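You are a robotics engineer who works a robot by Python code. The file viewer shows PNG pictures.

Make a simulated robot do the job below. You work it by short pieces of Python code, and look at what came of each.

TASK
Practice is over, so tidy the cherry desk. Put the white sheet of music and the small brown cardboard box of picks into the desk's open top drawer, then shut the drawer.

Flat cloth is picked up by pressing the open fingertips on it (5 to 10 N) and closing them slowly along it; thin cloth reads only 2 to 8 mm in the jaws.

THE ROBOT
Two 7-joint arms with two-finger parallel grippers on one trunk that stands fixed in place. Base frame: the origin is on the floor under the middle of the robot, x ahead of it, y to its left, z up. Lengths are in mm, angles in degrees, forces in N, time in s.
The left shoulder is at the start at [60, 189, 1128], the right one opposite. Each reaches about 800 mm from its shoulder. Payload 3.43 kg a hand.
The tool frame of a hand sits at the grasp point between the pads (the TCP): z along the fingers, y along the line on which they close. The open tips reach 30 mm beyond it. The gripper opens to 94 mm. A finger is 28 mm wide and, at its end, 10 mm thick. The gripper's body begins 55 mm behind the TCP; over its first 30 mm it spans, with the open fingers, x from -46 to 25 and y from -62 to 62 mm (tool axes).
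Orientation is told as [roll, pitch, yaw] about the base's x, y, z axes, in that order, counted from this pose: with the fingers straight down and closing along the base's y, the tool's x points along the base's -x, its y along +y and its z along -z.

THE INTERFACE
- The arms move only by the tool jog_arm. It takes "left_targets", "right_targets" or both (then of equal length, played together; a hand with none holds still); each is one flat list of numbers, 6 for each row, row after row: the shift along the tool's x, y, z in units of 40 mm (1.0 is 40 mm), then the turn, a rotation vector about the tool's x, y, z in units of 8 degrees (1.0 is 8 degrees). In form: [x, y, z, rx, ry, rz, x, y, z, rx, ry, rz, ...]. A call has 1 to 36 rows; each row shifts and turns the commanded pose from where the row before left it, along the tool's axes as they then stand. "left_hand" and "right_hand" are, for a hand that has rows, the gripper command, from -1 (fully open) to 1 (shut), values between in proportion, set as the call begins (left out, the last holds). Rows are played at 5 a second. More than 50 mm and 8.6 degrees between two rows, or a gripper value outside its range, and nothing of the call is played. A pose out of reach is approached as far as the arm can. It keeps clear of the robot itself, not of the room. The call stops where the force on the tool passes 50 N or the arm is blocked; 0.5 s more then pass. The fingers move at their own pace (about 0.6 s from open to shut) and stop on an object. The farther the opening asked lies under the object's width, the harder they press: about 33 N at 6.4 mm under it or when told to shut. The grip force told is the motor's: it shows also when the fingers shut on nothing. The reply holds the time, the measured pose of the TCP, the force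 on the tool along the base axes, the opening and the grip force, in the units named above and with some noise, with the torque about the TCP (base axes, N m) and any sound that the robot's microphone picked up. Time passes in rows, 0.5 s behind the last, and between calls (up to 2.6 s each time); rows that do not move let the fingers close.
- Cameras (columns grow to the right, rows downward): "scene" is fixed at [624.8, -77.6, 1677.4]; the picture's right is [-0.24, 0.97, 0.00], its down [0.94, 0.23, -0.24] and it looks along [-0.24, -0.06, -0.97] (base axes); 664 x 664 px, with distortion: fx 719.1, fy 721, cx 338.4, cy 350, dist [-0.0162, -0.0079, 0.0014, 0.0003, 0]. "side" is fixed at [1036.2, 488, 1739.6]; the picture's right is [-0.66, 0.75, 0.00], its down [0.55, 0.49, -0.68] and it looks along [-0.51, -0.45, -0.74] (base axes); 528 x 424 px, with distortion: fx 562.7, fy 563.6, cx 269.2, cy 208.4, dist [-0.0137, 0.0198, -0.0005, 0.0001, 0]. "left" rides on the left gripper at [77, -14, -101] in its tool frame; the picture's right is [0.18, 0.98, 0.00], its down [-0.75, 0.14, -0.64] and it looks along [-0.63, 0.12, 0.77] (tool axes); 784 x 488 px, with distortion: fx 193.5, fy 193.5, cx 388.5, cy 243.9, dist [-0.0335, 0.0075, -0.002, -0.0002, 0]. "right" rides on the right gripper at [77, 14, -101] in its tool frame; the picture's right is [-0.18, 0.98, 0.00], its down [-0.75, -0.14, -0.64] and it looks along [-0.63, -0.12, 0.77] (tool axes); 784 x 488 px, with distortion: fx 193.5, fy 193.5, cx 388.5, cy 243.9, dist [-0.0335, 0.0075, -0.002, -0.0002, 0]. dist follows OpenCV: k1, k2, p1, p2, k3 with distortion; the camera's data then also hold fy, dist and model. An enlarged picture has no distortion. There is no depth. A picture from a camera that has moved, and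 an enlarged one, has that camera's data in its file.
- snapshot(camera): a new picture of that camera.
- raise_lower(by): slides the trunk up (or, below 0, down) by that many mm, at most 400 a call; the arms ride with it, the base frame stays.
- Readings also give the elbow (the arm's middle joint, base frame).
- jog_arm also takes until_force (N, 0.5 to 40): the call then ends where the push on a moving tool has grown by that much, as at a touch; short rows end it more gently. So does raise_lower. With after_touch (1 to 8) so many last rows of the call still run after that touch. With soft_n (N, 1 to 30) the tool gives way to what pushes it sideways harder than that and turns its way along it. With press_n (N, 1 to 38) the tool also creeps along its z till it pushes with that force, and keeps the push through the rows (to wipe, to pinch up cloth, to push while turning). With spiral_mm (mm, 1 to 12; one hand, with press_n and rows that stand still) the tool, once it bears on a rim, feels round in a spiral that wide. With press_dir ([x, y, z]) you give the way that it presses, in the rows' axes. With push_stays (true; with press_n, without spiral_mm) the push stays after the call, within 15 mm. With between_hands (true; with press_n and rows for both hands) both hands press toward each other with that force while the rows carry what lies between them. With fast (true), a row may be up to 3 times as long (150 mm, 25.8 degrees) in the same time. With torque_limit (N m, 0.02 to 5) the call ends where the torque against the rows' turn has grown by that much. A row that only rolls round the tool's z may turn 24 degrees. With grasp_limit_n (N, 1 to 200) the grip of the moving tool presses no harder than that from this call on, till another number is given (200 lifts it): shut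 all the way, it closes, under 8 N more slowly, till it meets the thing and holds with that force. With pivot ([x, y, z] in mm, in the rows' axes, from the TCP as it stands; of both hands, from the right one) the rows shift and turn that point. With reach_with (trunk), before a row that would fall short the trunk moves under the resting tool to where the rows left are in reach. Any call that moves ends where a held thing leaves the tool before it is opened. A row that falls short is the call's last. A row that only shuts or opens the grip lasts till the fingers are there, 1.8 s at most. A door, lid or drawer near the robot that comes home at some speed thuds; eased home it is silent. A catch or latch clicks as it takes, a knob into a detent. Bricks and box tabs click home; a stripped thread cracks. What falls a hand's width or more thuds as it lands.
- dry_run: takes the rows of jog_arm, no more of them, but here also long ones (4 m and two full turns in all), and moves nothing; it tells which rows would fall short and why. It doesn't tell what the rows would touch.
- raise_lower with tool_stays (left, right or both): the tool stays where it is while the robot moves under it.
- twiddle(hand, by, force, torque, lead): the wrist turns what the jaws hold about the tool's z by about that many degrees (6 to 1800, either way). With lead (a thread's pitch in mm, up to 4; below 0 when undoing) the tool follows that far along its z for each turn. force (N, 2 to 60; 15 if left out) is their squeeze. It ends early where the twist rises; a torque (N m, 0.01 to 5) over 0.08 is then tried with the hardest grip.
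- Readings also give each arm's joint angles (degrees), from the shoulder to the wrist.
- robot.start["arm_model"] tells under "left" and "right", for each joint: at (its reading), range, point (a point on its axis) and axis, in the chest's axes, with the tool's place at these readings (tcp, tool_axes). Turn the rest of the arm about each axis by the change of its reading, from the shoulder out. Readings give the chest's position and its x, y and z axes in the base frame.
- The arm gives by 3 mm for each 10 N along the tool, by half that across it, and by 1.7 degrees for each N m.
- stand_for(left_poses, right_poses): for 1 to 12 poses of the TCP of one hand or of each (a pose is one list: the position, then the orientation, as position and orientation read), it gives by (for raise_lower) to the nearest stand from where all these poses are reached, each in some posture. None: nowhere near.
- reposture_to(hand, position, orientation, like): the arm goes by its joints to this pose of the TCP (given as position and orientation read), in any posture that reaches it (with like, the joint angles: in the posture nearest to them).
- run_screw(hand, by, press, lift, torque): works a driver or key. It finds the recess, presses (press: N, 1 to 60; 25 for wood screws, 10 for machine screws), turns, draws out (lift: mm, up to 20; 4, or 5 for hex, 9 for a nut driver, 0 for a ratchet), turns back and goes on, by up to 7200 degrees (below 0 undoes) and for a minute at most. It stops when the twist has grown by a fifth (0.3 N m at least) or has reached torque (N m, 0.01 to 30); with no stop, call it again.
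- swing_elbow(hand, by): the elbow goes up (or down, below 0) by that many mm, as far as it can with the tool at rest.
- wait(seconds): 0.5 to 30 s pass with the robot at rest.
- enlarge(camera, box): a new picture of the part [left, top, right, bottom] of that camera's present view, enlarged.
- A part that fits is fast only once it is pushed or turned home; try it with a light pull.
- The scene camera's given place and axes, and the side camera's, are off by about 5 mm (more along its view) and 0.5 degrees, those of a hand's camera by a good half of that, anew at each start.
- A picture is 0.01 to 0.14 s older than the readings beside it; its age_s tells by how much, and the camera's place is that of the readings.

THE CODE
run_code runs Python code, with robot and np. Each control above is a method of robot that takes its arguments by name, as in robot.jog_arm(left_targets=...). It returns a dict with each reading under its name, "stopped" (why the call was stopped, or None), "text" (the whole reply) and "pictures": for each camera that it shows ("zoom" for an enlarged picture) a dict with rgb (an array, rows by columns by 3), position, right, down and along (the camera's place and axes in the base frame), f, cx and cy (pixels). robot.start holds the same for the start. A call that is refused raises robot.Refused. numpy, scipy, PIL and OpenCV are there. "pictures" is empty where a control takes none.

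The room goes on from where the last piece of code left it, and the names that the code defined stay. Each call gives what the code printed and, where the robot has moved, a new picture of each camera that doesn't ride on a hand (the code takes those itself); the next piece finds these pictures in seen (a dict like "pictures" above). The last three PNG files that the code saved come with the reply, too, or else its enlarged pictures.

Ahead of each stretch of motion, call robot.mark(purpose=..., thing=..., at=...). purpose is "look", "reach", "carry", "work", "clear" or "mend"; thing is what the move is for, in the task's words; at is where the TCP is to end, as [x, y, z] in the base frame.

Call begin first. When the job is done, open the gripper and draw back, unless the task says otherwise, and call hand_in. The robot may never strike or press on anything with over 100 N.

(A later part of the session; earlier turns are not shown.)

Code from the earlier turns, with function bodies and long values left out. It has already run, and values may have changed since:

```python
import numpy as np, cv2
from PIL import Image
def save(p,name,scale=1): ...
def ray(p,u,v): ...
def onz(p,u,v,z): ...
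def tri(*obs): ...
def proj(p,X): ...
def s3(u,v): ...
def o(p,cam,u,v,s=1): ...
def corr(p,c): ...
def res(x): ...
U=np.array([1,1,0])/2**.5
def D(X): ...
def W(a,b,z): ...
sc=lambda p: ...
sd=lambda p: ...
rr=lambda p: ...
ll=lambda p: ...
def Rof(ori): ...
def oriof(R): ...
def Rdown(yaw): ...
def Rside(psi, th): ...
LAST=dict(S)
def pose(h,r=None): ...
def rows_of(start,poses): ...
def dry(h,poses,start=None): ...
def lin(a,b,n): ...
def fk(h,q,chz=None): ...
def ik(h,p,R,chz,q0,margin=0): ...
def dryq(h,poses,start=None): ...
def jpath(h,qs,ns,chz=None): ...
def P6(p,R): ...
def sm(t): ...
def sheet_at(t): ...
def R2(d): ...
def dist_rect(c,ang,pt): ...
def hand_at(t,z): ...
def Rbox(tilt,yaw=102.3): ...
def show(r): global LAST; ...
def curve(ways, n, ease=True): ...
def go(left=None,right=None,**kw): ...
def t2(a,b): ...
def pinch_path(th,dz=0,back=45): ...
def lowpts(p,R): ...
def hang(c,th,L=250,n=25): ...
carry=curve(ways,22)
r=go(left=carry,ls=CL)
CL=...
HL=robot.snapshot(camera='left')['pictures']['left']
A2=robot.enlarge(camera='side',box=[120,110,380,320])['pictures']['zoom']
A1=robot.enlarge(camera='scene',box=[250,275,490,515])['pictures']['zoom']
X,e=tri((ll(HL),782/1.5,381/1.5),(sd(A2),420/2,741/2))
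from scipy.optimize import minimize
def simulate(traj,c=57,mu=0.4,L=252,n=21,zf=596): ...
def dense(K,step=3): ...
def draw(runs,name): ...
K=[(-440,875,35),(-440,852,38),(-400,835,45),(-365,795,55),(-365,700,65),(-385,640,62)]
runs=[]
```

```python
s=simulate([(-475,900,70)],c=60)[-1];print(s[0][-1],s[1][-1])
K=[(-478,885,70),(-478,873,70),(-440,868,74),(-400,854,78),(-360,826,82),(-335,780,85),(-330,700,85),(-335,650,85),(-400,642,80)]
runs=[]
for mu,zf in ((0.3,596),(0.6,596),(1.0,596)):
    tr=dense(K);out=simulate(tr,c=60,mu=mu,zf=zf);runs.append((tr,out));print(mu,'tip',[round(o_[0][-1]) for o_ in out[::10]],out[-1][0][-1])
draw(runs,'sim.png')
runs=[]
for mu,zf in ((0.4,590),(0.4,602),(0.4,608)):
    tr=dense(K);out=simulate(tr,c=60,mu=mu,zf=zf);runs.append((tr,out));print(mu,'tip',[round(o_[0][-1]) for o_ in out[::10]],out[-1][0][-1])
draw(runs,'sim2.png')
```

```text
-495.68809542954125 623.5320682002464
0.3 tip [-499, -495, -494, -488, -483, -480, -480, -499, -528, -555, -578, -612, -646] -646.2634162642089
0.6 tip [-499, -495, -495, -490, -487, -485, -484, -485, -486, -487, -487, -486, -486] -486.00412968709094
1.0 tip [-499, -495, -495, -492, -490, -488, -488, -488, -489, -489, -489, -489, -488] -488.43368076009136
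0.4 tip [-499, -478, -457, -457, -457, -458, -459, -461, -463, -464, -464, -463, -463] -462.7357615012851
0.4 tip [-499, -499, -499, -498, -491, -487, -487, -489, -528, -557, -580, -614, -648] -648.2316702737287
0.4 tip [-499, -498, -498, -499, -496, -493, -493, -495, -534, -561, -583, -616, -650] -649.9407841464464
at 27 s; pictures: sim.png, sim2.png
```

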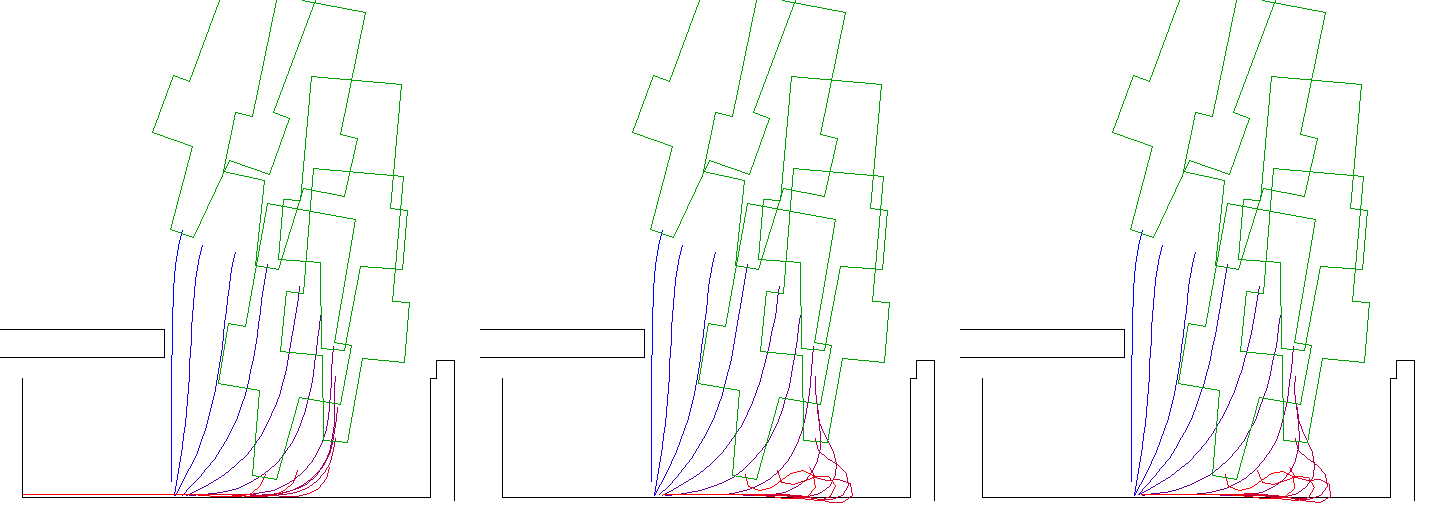

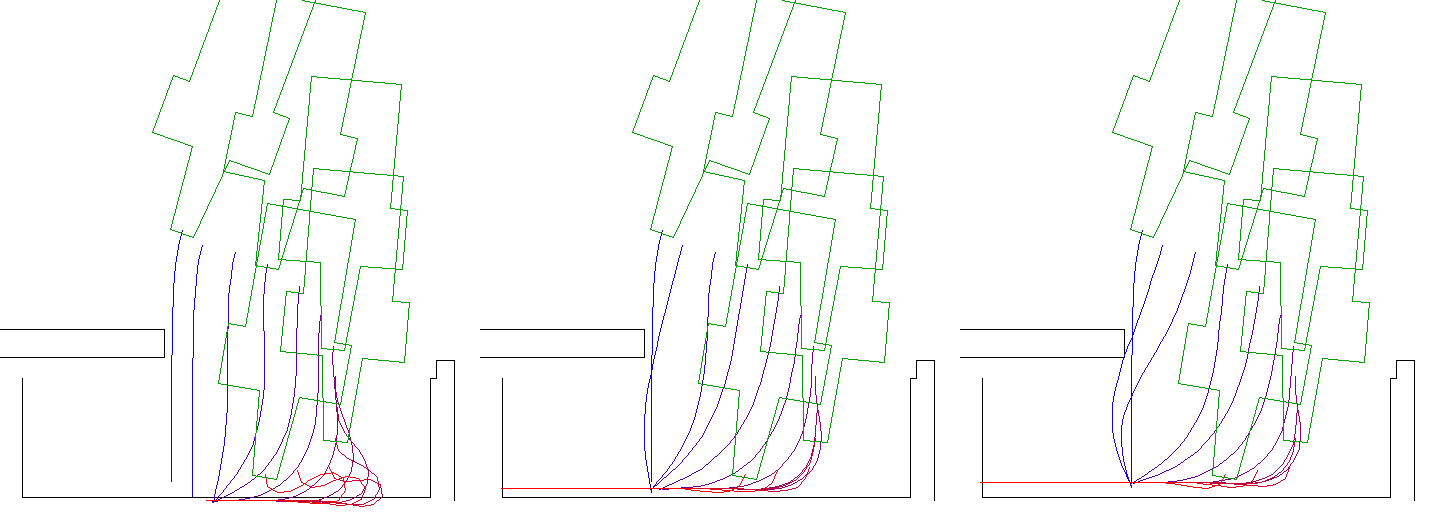

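```python
def K2(a,b,z,psi,th): return (W(a,b,z),Rside(psi,th))
ways=[CL,K2(297,-398,978,-32,32),K2(300,-420,952,-31.4,48),K2(301,-440,922,-32,62),K2(301,-474,892,-45,70)]
segA=curve(ways,16)
later=[K2(301,b,z,-45,th) for b,z,th in [(-476,872,70),(-440,864,74),(-400,850,78),(-360,822,82),(-335,780,85),(-330,700,85),(-335,650,85),(-390,642,82)]]
t=dryq('left',segA+later,CL);print(t)
q=LAST['left_joint angles']
for p,R in segA[::2]+later:
    q,e,er=ik('left',p,R,1124,q);print(D(p),q.round(),round(e,1))
```

```text
every row is in reach
[ 293.3 -385.4  984.9] [-23.  27.  38. 107. -22. -67.  93.] 0.0
[ 294.8 -389.3  983.2] [-26.  25.  34. 109. -14. -56.  94.] 0.0
[ 296.5 -396.1  979.2] [-30.  25.  30. 109.  -5. -44.  92.] 0.0
[ 298.5 -406.3  969.5] [-31.  28.  24. 106.  -1. -29.  91.] 0.0
[ 300.  -420.2  951.7] [-31.  33.  19. 100.  -0. -14.  90.] 0.0
[ 300.8 -432.8  932. ] [-32.  42.   9.  96.  37.   0.  53.] 0.0
[ 301.2 -448.8  912.6] [-31.  46.  14.  81.   8.  14.  78.] 0.0
[ 301.1 -468.6  895.9] [-31.  54.  10.  71.  11.  24.  69.] 0.0
[ 301. -476.  872.] [-31.  59.  10.  66.  11.  26.  67.] 0.0
[ 301. -440.  864.] [-30.  56.  10.  74.  10.  25.  67.] 0.0
[ 301. -400.  850.] [-29.  54.  11.  81.   8.  23.  67.] 0.0
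[ 301. -360.  822.] [-29.  54.  13.  87.   7.  19.  67.] 0.0
[ 301. -335.  780.] [-28.  58.  14.  87.   5.  17.  68.] 0.0
[ 301. -330.  700.] [-28.  71.  15.  77.   7.  12.  66.] 0.0
[ 301. -335.  650.] [-28.  81.  14.  67.   7.  13.  67.] 0.0
[ 301. -390.  642.] [-30.  90.  10.  52.   6.  21.  69.] 0.0
at 27 s; pictures: scene, side
```

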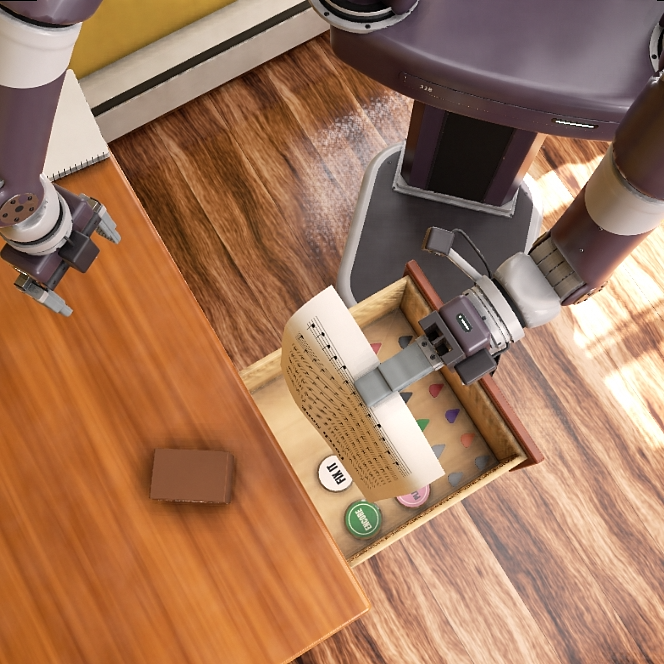

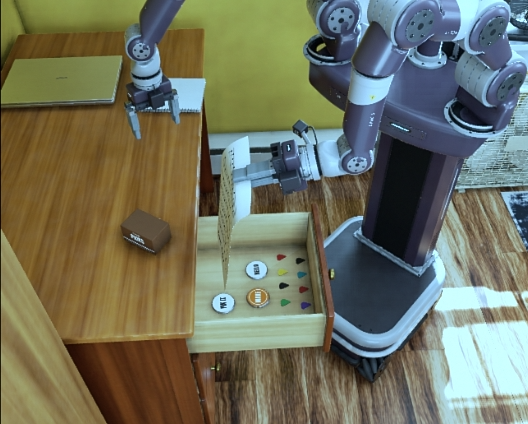

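```python
robot.mark(purpose='carry',thing='white sheet of music',at=[float(x) for x in segA[-1][0]])
r=go(left=segA,ls=CL)
if not r['stopped']: CL=segA[-1]
def looks():
    global HL,A2,A1
    HL=robot.snapshot(camera='left')['pictures']['left'];save(HL,'left.png',1.5)
    A2=robot.enlarge(camera='side',box=[130,170,360,355])['pictures']['zoom'];save(A2,'a2.png',2)
looks()
```

```text
t 30.9 stopped: None
  left D [ 301.6 -471.9  892.1] ori [-20.2, -0.4, 45.2] F [0.9, 0.2, 0.2] T [-0.01, 0.01, -0.01] w 6.4 32.7 q [-30.7, 57.9, 3.5, 74.0, 10.9, 25.1, 66.7]
  right D [ -21.3 -604.9  889.1] ori [-0.1, -0.1, 75.1] F [0.3, -0.2, 0.4] T [-0.01, 0.0, 0.0] w 94.0 0.0 q [35.8, 31.1, 35.1, 76.7, 0.2, 36.8, -111.1]
  {"left joints allow a turn about the tool's z of": [240.0, -100.0], 'chest position': [1.9, -2.1, 1123.9], 'stops so far': 1}
at 31 s; pictures: scene, side, left.png, a2.png
```

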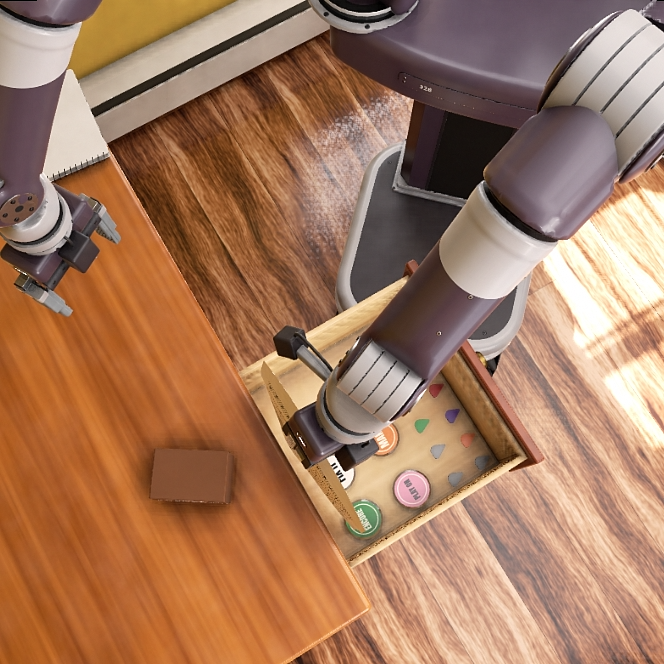

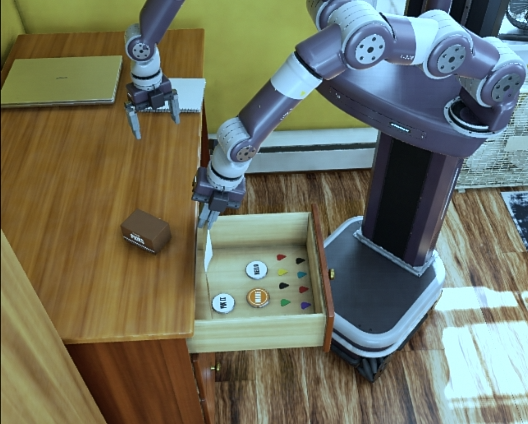

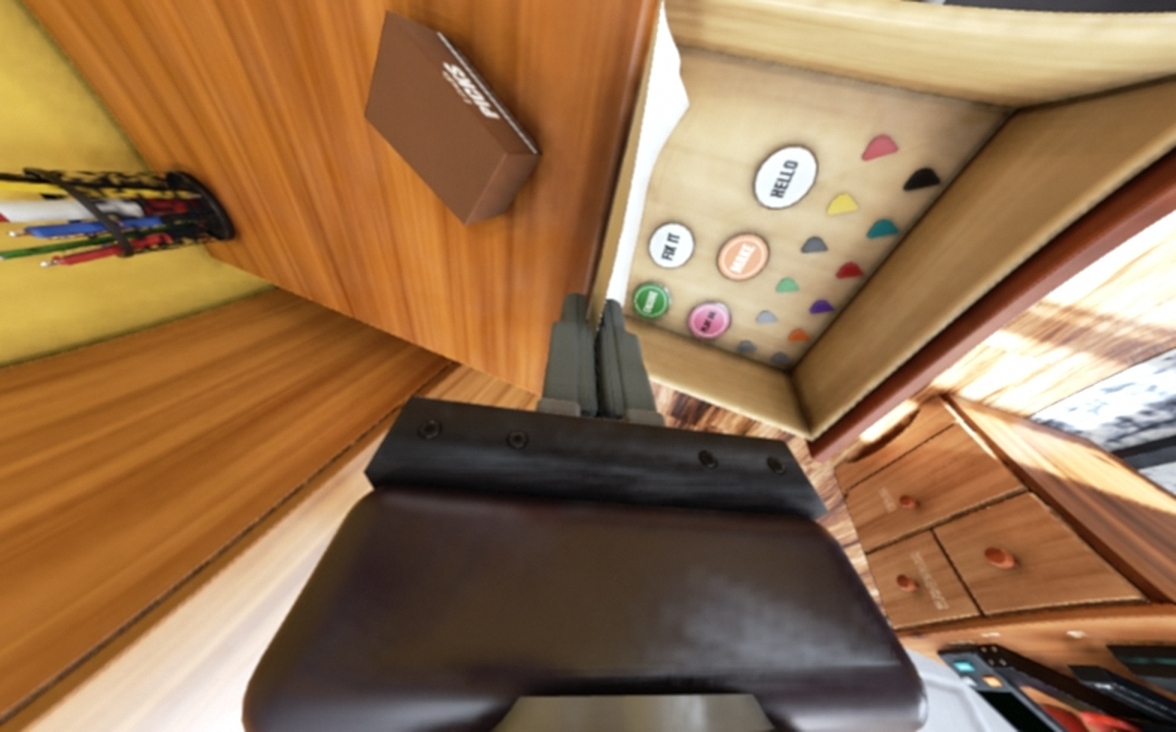

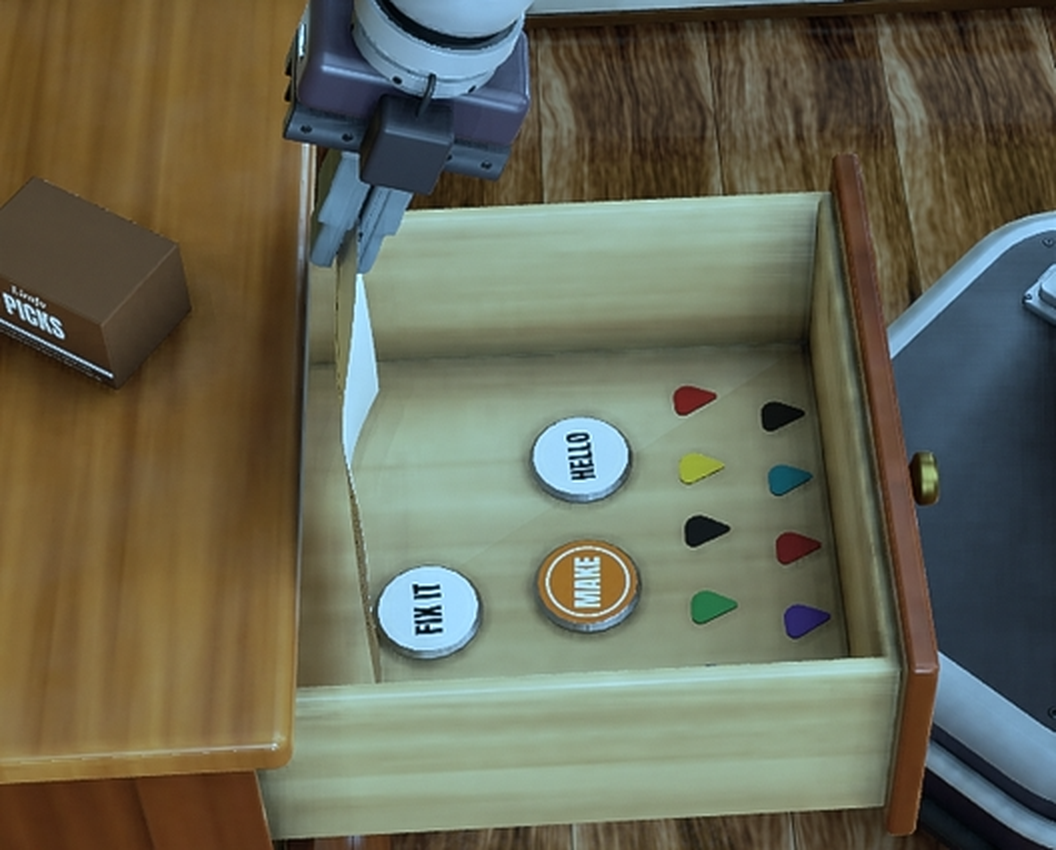

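```python
X,e=tri((ll(HL),689/1.5,104/1.5),(sd(A2),379/2,386/2));print('-a corner',D(X),e)
for n,a,b in [('HELLO',(785,177),(581,457)),('MAKE',(742,256),(588,582)),('FIX',(670,245),(428,609)),('yellow',(843,203),(700,467))]:
    X,e=tri((ll(HL),a[0]/1.5,a[1]/1.5),(sd(A2),b[0]/2,b[1]/2));print(n,D(X),e)
L2=robot.enlarge(camera='left',box=[330,40,610,240])['pictures']['zoom'];save(L2,'l2.png',1.5)
A1=robot.enlarge(camera='scene',box=[230,350,430,550])['pictures']['zoom'];save(A1,'a1.png',1.5)
```

```text
-a corner [ 189.1 -484.4  622.6] [1.2, 1.2]
HELLO [ 223.9 -373.2  595.8] [0.9, 0.9]
MAKE [ 306.1 -373.7  595.8] [0.2, 0.2]
FIX [ 318.2 -458.2  596. ] [0.1, 0.1]
yellow [ 232.  -308.7  592.1] [0.4, 0.4]
at 31 s; pictures: l2.png, a1.png
```

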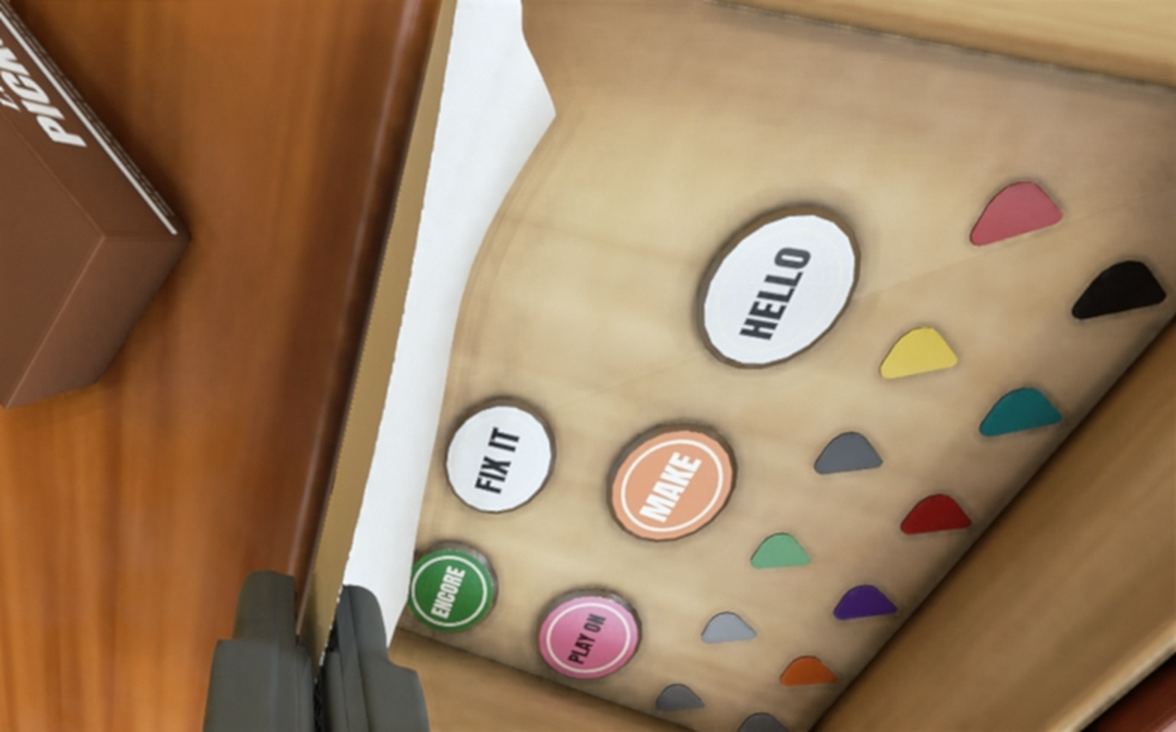

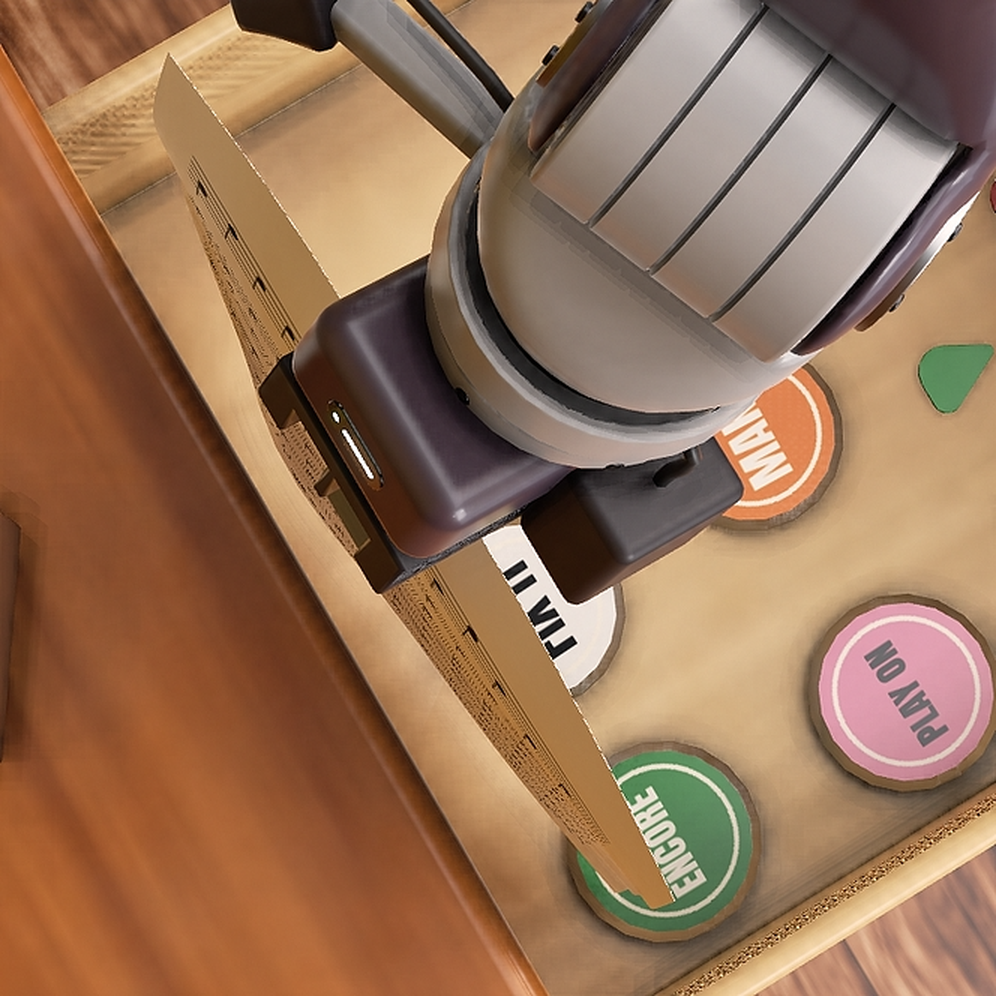

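```python
ways=[CL]+[K2(301,b,z,-45,th) for b,z,th in [(-479,874,70),(-474,864,70.5),(-440,857,74),(-400,843,78),(-360,814,82),(-338,772,84)]]
segB=curve(ways,18)
print([D(s[0])[1:] for s in segB])
robot.mark(purpose='carry',thing='white sheet of music',at=[float(x) for x in segB[-1][0]])
r=go(left=segB,ls=CL)
if not r['stopped']: CL=segB[-1]
looks()
```

```text
[array([-477. ,  886.5]), array([-479. ,  876.5]), array([-475. ,  864.8]), array([-465.6,  861.1]), array([-452.5,  859.2]), array([-439.5,  856.9]), array([-427.7,  853.5]), array([-415.9,  849.6]), array([-404.5,  845.1]), array([-393.6,  839.8]), array([-382.7,  833.3]), array([-372.4,  825.9]), array([-363.4,  817.8]), array([-356. ,  808.9]), array([-349.5,  798.9]), array([-343.8,  787.8]), array([-339.8,  777.6]), array([-338.,  772.])]
t 35.3 stopped: None
  left D [ 302.2 -335.9  773.7] ori [-6.4, -0.2, 45.3] F [-0.1, 0.9, -0.7] T [-0.05, -0.01, -0.02] w 6.4 33.6 q [-27.7, 58.2, 14.8, 87.2, 7.1, 13.5, 66.1]
  right D [ -21.2 -605.   889. ] ori [-0.1, -0.1, 75.1] F [1.1, 0.4, 0.5] T [0.0, -0.02, 0.0] w 94.0 0.0 q [35.8, 31.2, 35.1, 76.7, 0.2, 36.9, -111.1]
  {"left joints allow a turn about the tool's z of": [240.0, -100.0], 'chest position': [1.9, -1.9, 1123.9], 'stops so far': 1}
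at 35 s; pictures: scene, side, left.png, a2.png
```

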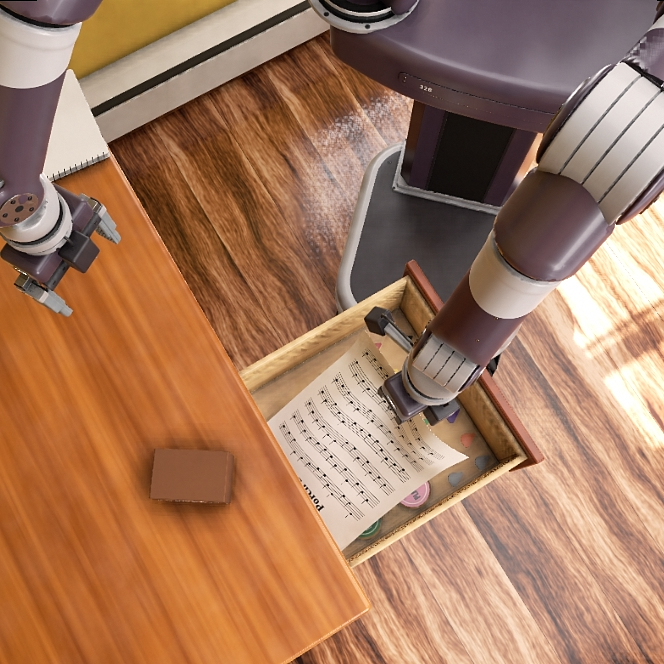

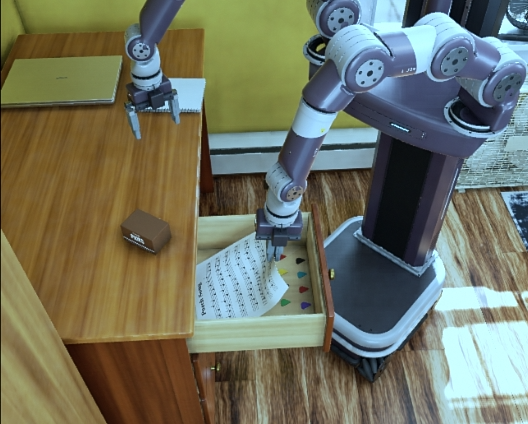

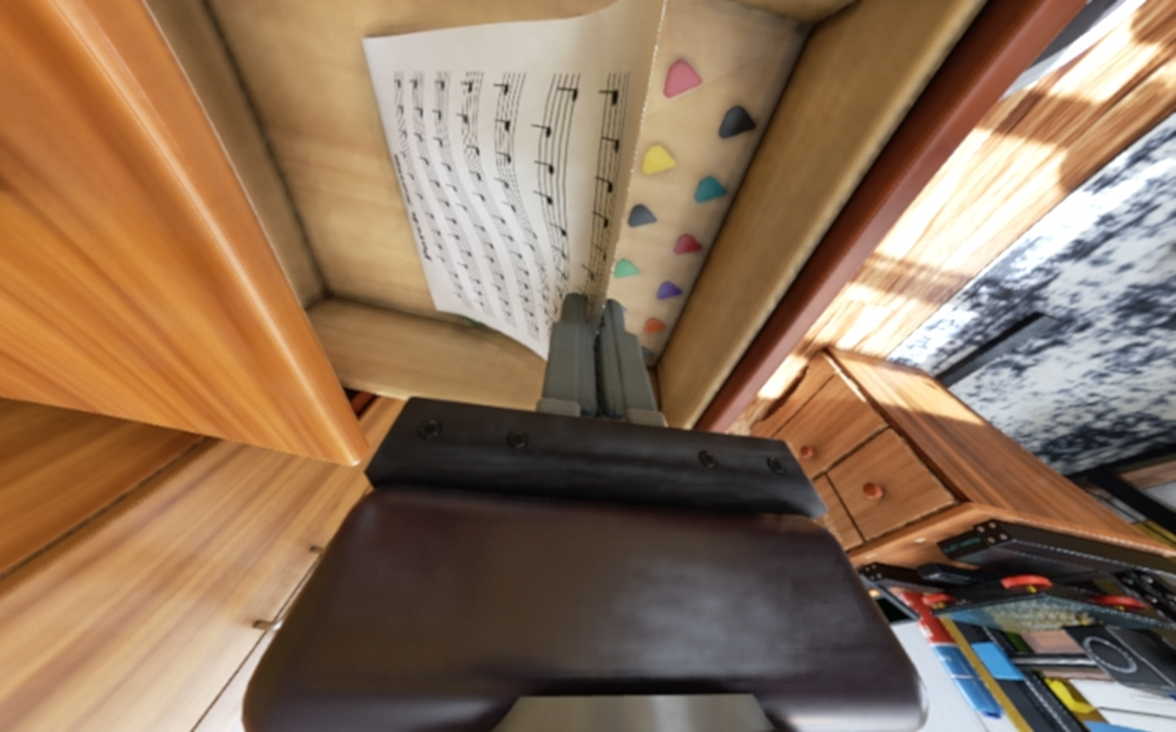

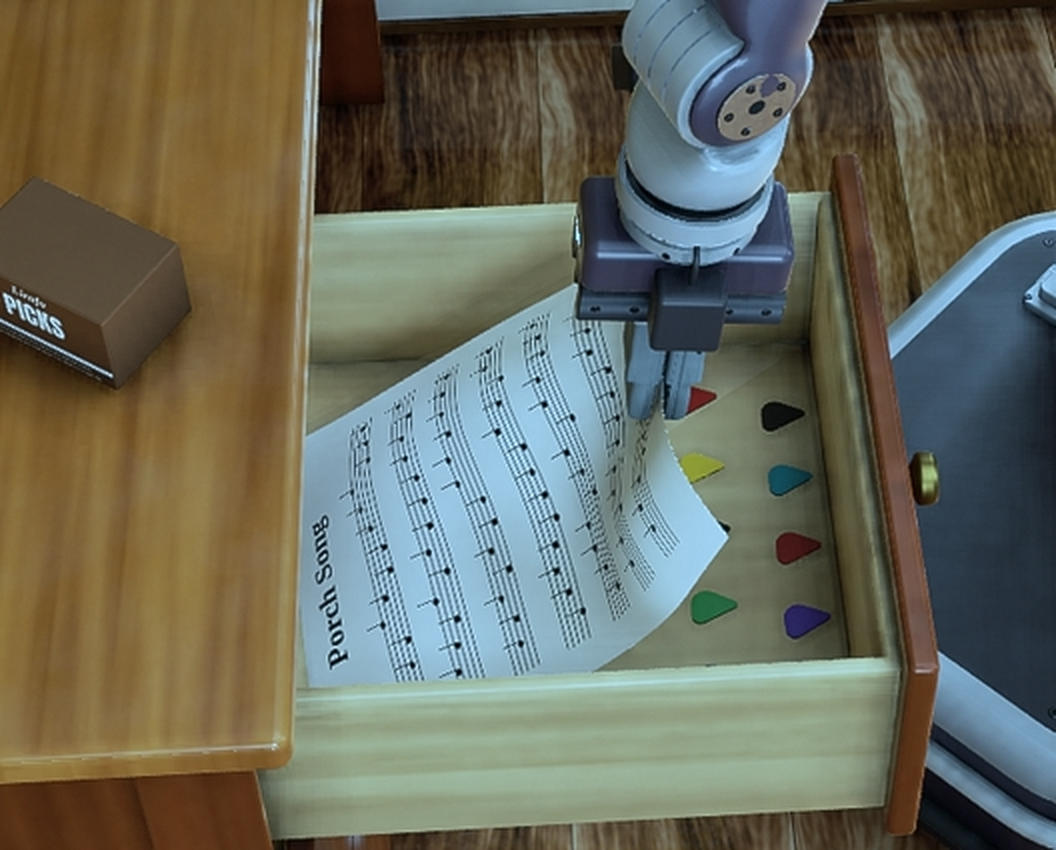

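```python
def LP(u,v,z): return D(onz(ll(HL),u/1.5,v/1.5,z))
print('far edge',LP(364,39,594),LP(437,309,594))
print('back wall',LP(327,294,590),LP(262,130,590),LP(215,15,590),'front corner',LP(812,22,590))
print('held +a corner',D(tri((sc(seen['scene']),468,458),(sd(A2),728/2,537/2))[0]))
```

```text
far edge [ 206.  -533.6  594. ] [ 418.4 -507.2  594. ]
back wall [ 435.3 -648.   590. ] [ 278.  -646.8  590. ] [ 214.5 -644.6  590. ] front corner [ 146.9 -240.2  590. ]
held +a corner [ 401.  -311.9  767.1]
at 35 s; pictures: none, as the robot has not moved
```

```python
ways=[CL]+[K2(a,b,z,ps,th) for a,b,z,ps,th in [(297,-336,715,-46,84),(294,-342,672,-47,84),(293,-358,652,-47,83)]]
segC=curve(ways,13)
t=dryq('left',segC,CL);print(t)
robot.mark(purpose='carry',thing='white sheet of music',at=[float(x) for x in segC[-1][0]])
r=go(left=segC,ls=CL)
if not r['stopped']: CL=segC[-1]
looks()
```

```text
every row is in reach
t 38.4 stopped: None
  left D [ 294.4 -356.3  652.2] ori [-7.0, -0.3, 43.2] F [-0.3, 0.6, 0.1] T [-0.02, 0.02, 0.01] w 6.4 33.0 q [-29.3, 81.7, 12.7, 66.0, 8.9, 12.9, 63.8]
  right D [ -21.3 -605.1  889. ] ori [-0.1, -0.1, 75.1] F [0.5, 0.4, 0.5] T [0.0, -0.02, -0.02] w 94.0 0.1 q [35.8, 31.2, 35.1, 76.7, 0.2, 36.9, -111.1]
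  {"left joints allow a turn about the tool's z of": [230.0, -110.0], 'chest position': [1.9, -2.0, 1123.8], 'stops so far': 1}
at 39 s; pictures: scene, side, left.png, a2.png
```

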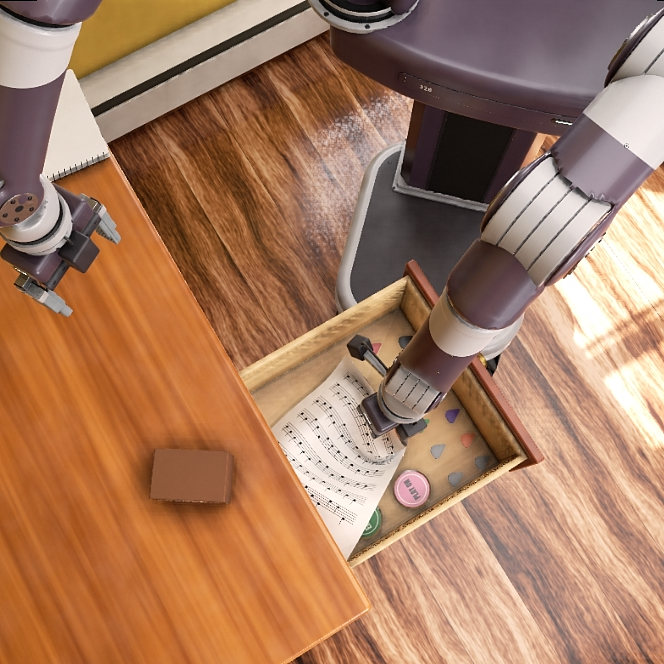

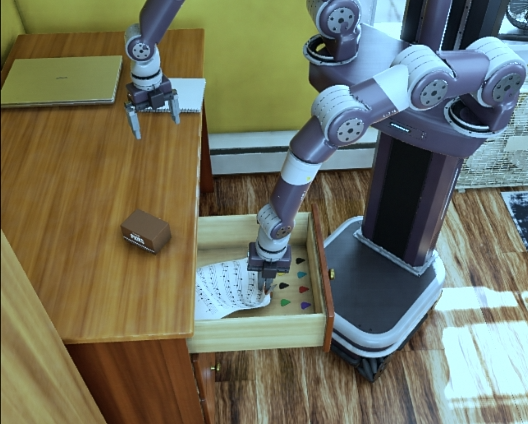

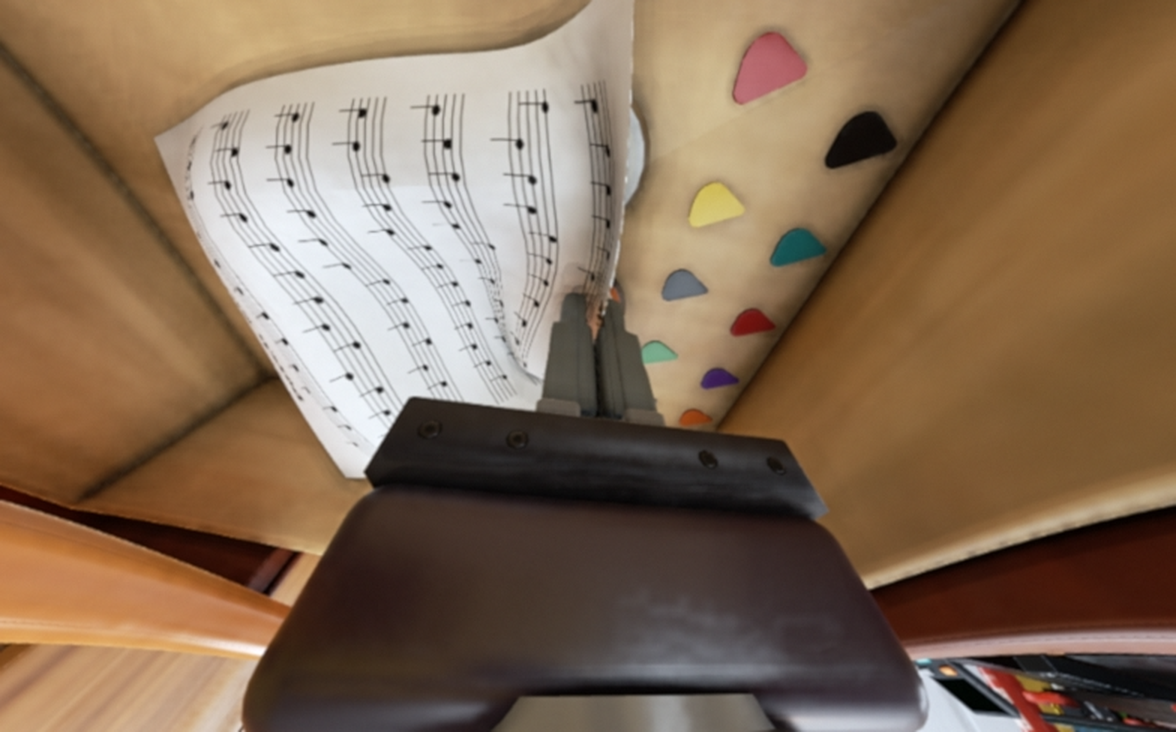

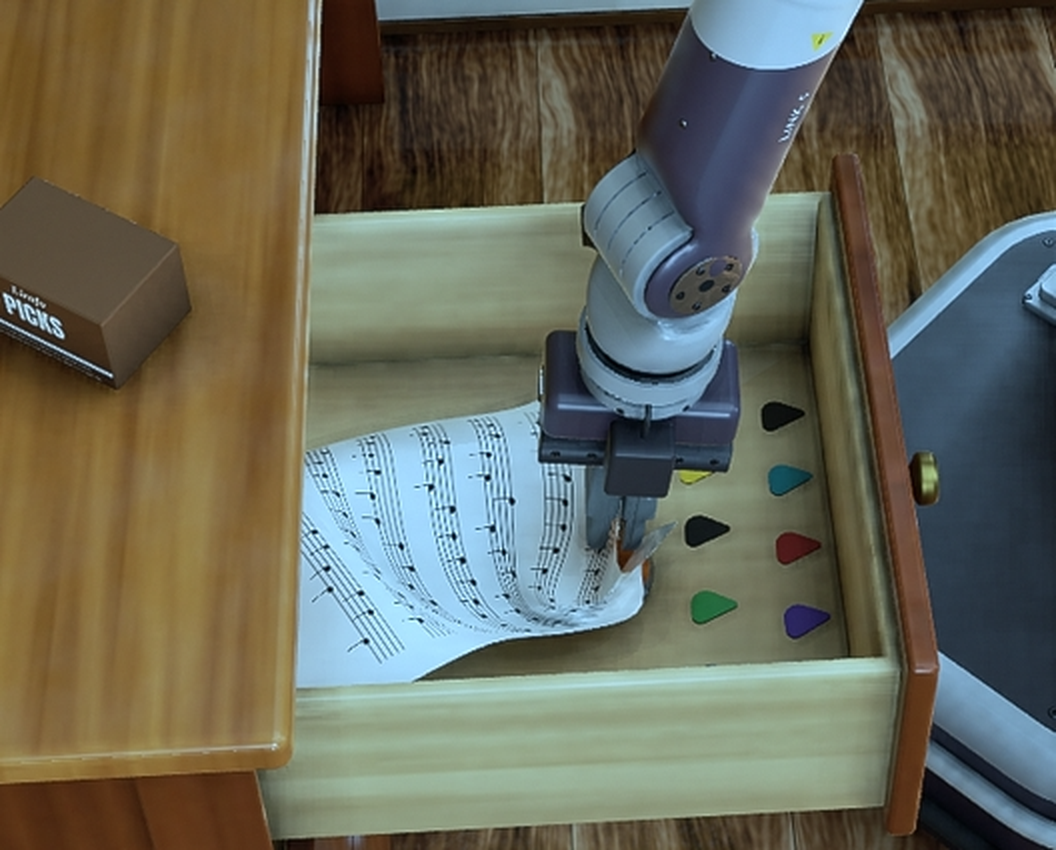

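```python
print('far -a corner',LP(155,138,594),LP(155,138,600))
oo,d=ray(ll(HL),345/1.5,476/1.5)
for aa in (400,420,432):
    s=(aa-oo@U)/(d@U);print('far +a corner',D(oo+s*d))
print('wall corner',LP(275,378,590))
A1=robot.enlarge(camera='scene',box=[240,340,470,570])['pictures']['zoom'];save(A1,'a1.png',1.5)
L2=robot.enlarge(camera='left',box=[60,20,440,330])['pictures']['zoom'];save(L2,'l2.png',1.5)
```

```text
far -a corner [ 251.7 -599.3  594. ] [ 250.3 -590.2  600. ]
far +a corner [ 400.  -488.2  680. ]
far +a corner [ 420.  -502.4  672. ]
far +a corner [ 432.  -510.9  667.2]
wall corner [ 439.4 -643.9  590. ]
at 39 s; pictures: a1.png, l2.png
```

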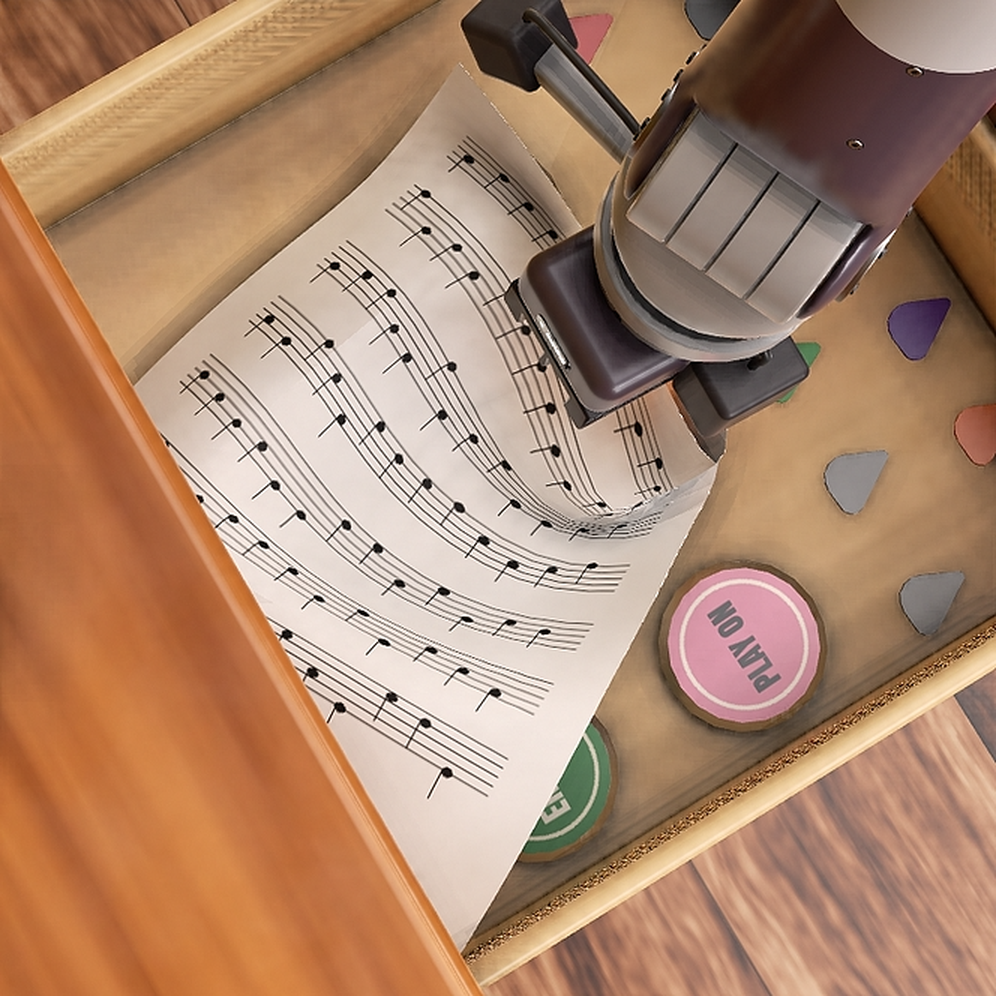

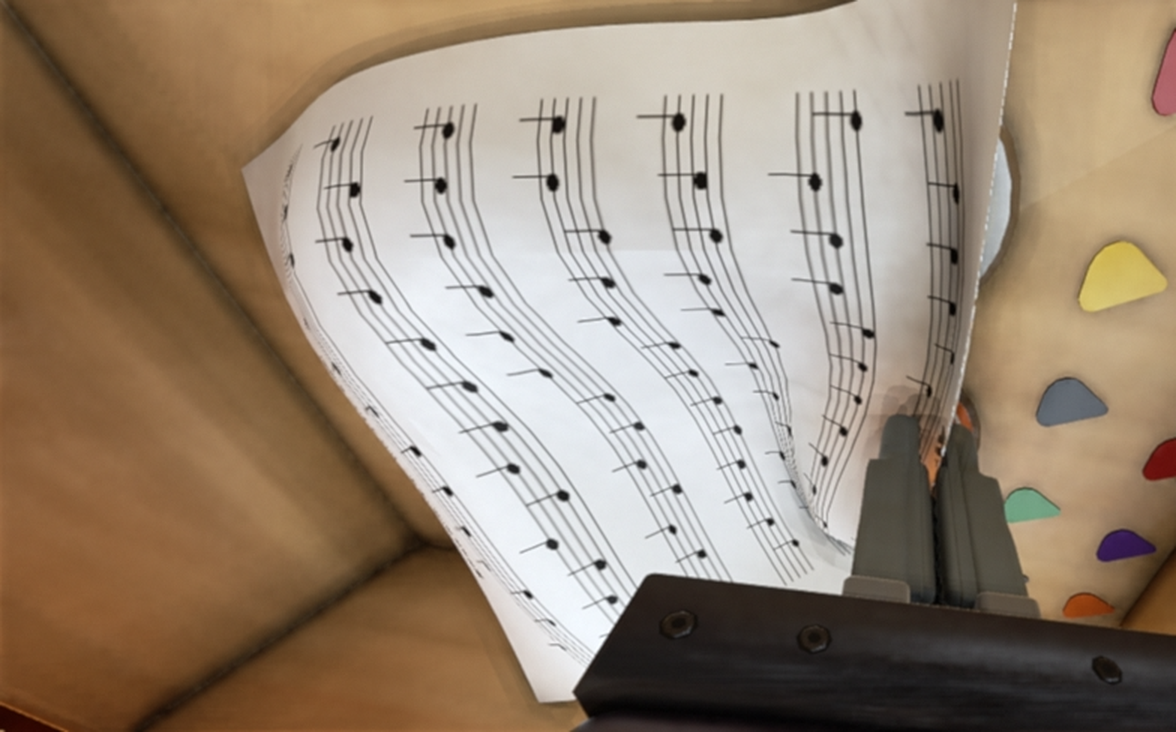

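```python
ways=[CL]+[K2(a,b,z,ps,th) for a,b,z,ps,th in [(283,-342,662,-55,85),(272,-336,662,-62,86)]]
segD=curve(ways,7)
t=dryq('left',segD,CL);print(t)
robot.mark(purpose='mend',thing='white sheet of music',at=[float(x) for x in segD[-1][0]])
r=go(left=segD,ls=CL)
if not r['stopped']: CL=segD[-1]
looks()
```

```text
every row is in reach
t 40.3 stopped: None
  left D [ 273.6 -334.2  661.1] ori [-4.2, -0.1, 28.2] F [0.3, -0.5, 0.2] T [0.01, 0.0, 0.04] w 6.4 32.9 q [-31.1, 77.1, 15.7, 70.8, 9.2, 12.8, 50.5]
  right D [ -21.2 -605.   889. ] ori [-0.1, -0.1, 75.1] F [-1.0, 0.2, 0.3] T [0.0, 0.02, 0.01] w 94.0 0.0 q [35.8, 31.2, 35.1, 76.7, 0.2, 36.9, -111.1]
  {"left joints allow a turn about the tool's z of": [220.0, -120.0], 'chest position': [1.8, -2.0, 1123.9], 'stops so far': 1}
at 41 s; pictures: scene, side, left.png, a2.png
```

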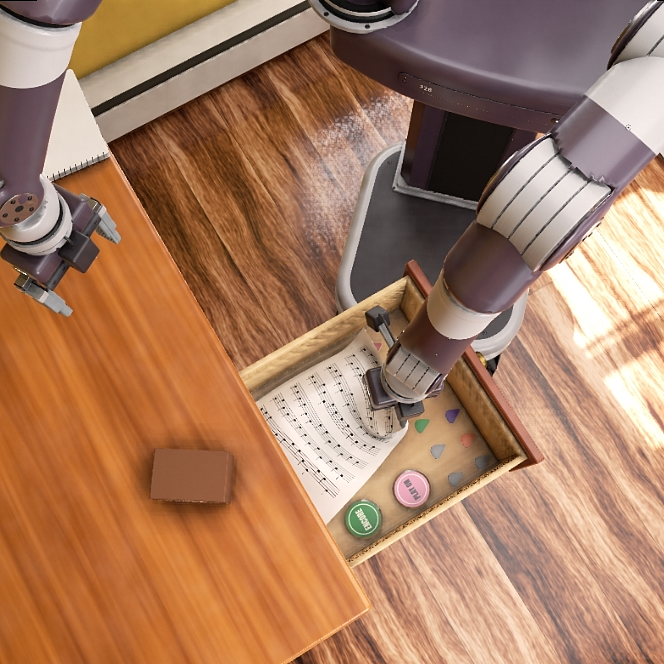

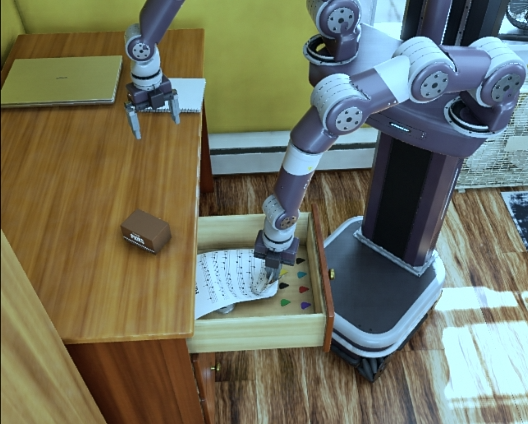

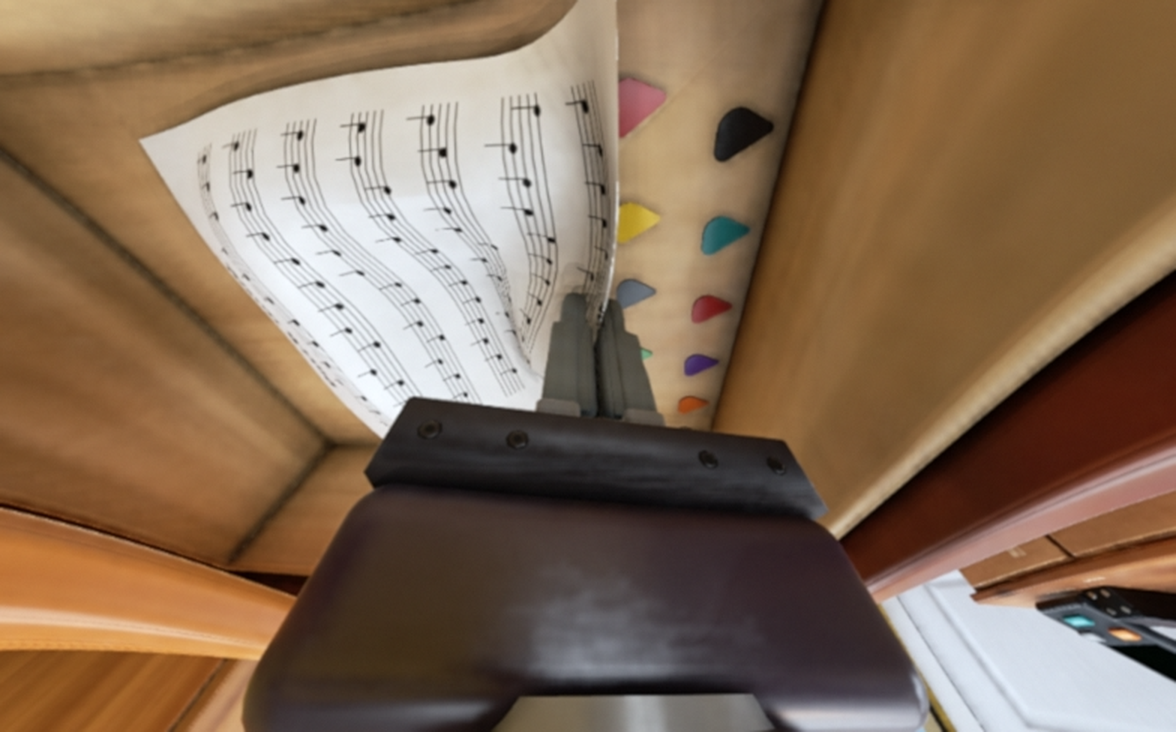

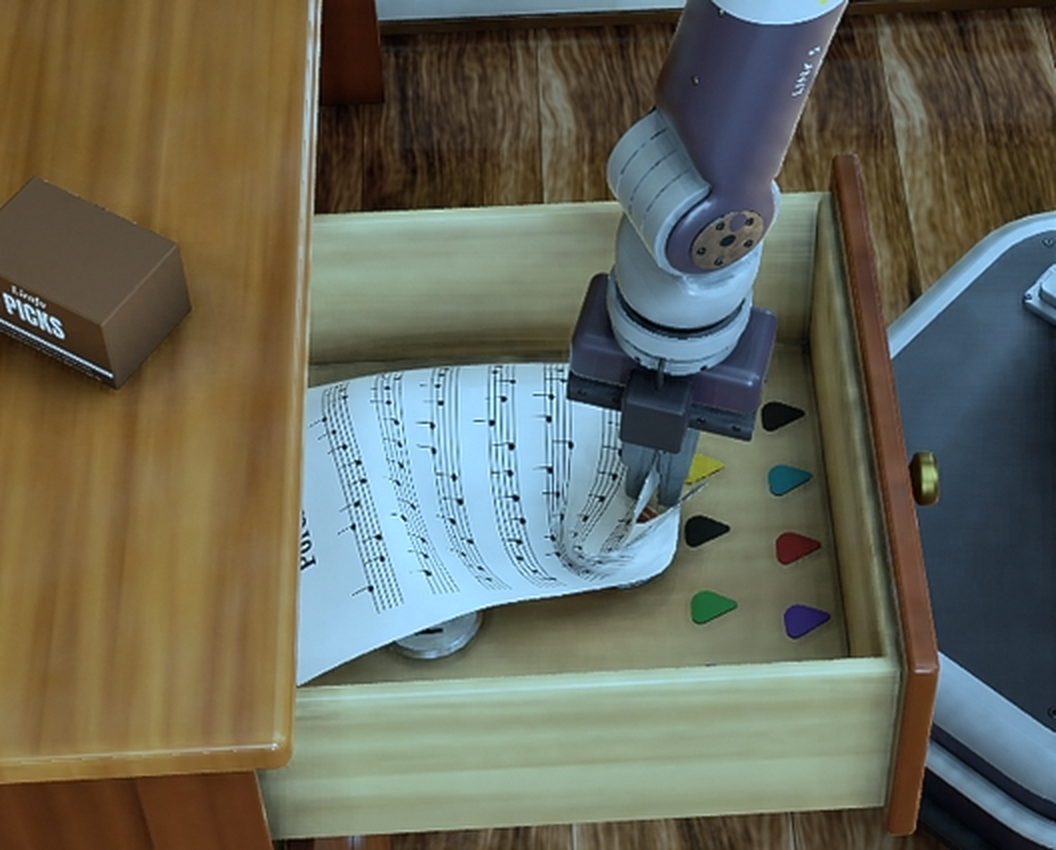

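```python
print('far -a corner',LP(139,140,594))
robot.mark(purpose='clear',thing='white sheet of music',at=[float(x) for x in CL[0]])
r=go(left=[CL]*3,ls=CL,left_hand=-0.8)
looks()
```

```text
far -a corner [ 172.2 -559.4  594. ]
t 41.7 stopped: None
  left D [ 273.5 -334.5  661.4] ori [-4.0, -0.1, 28.2] F [-0.3, 0.9, 0.3] T [0.01, 0.0, 0.0] w 84.7 0.1 q [-31.2, 77.2, 15.6, 70.7, 8.8, 13.1, 50.8]
  right D [ -21.3 -605.1  889. ] ori [-0.1, -0.1, 75.1] F [1.0, -0.4, -0.5] T [0.0, 0.01, 0.01] w 94.0 0.0 q [35.8, 31.2, 35.1, 76.7, 0.2, 36.9, -111.1]
  {"left joints allow a turn about the tool's z of": [220.0, -120.0], 'chest position': [1.8, -2.1, 1123.9], 'stops so far': 1}
at 42 s; pictures: scene, side, left.png, a2.png
```

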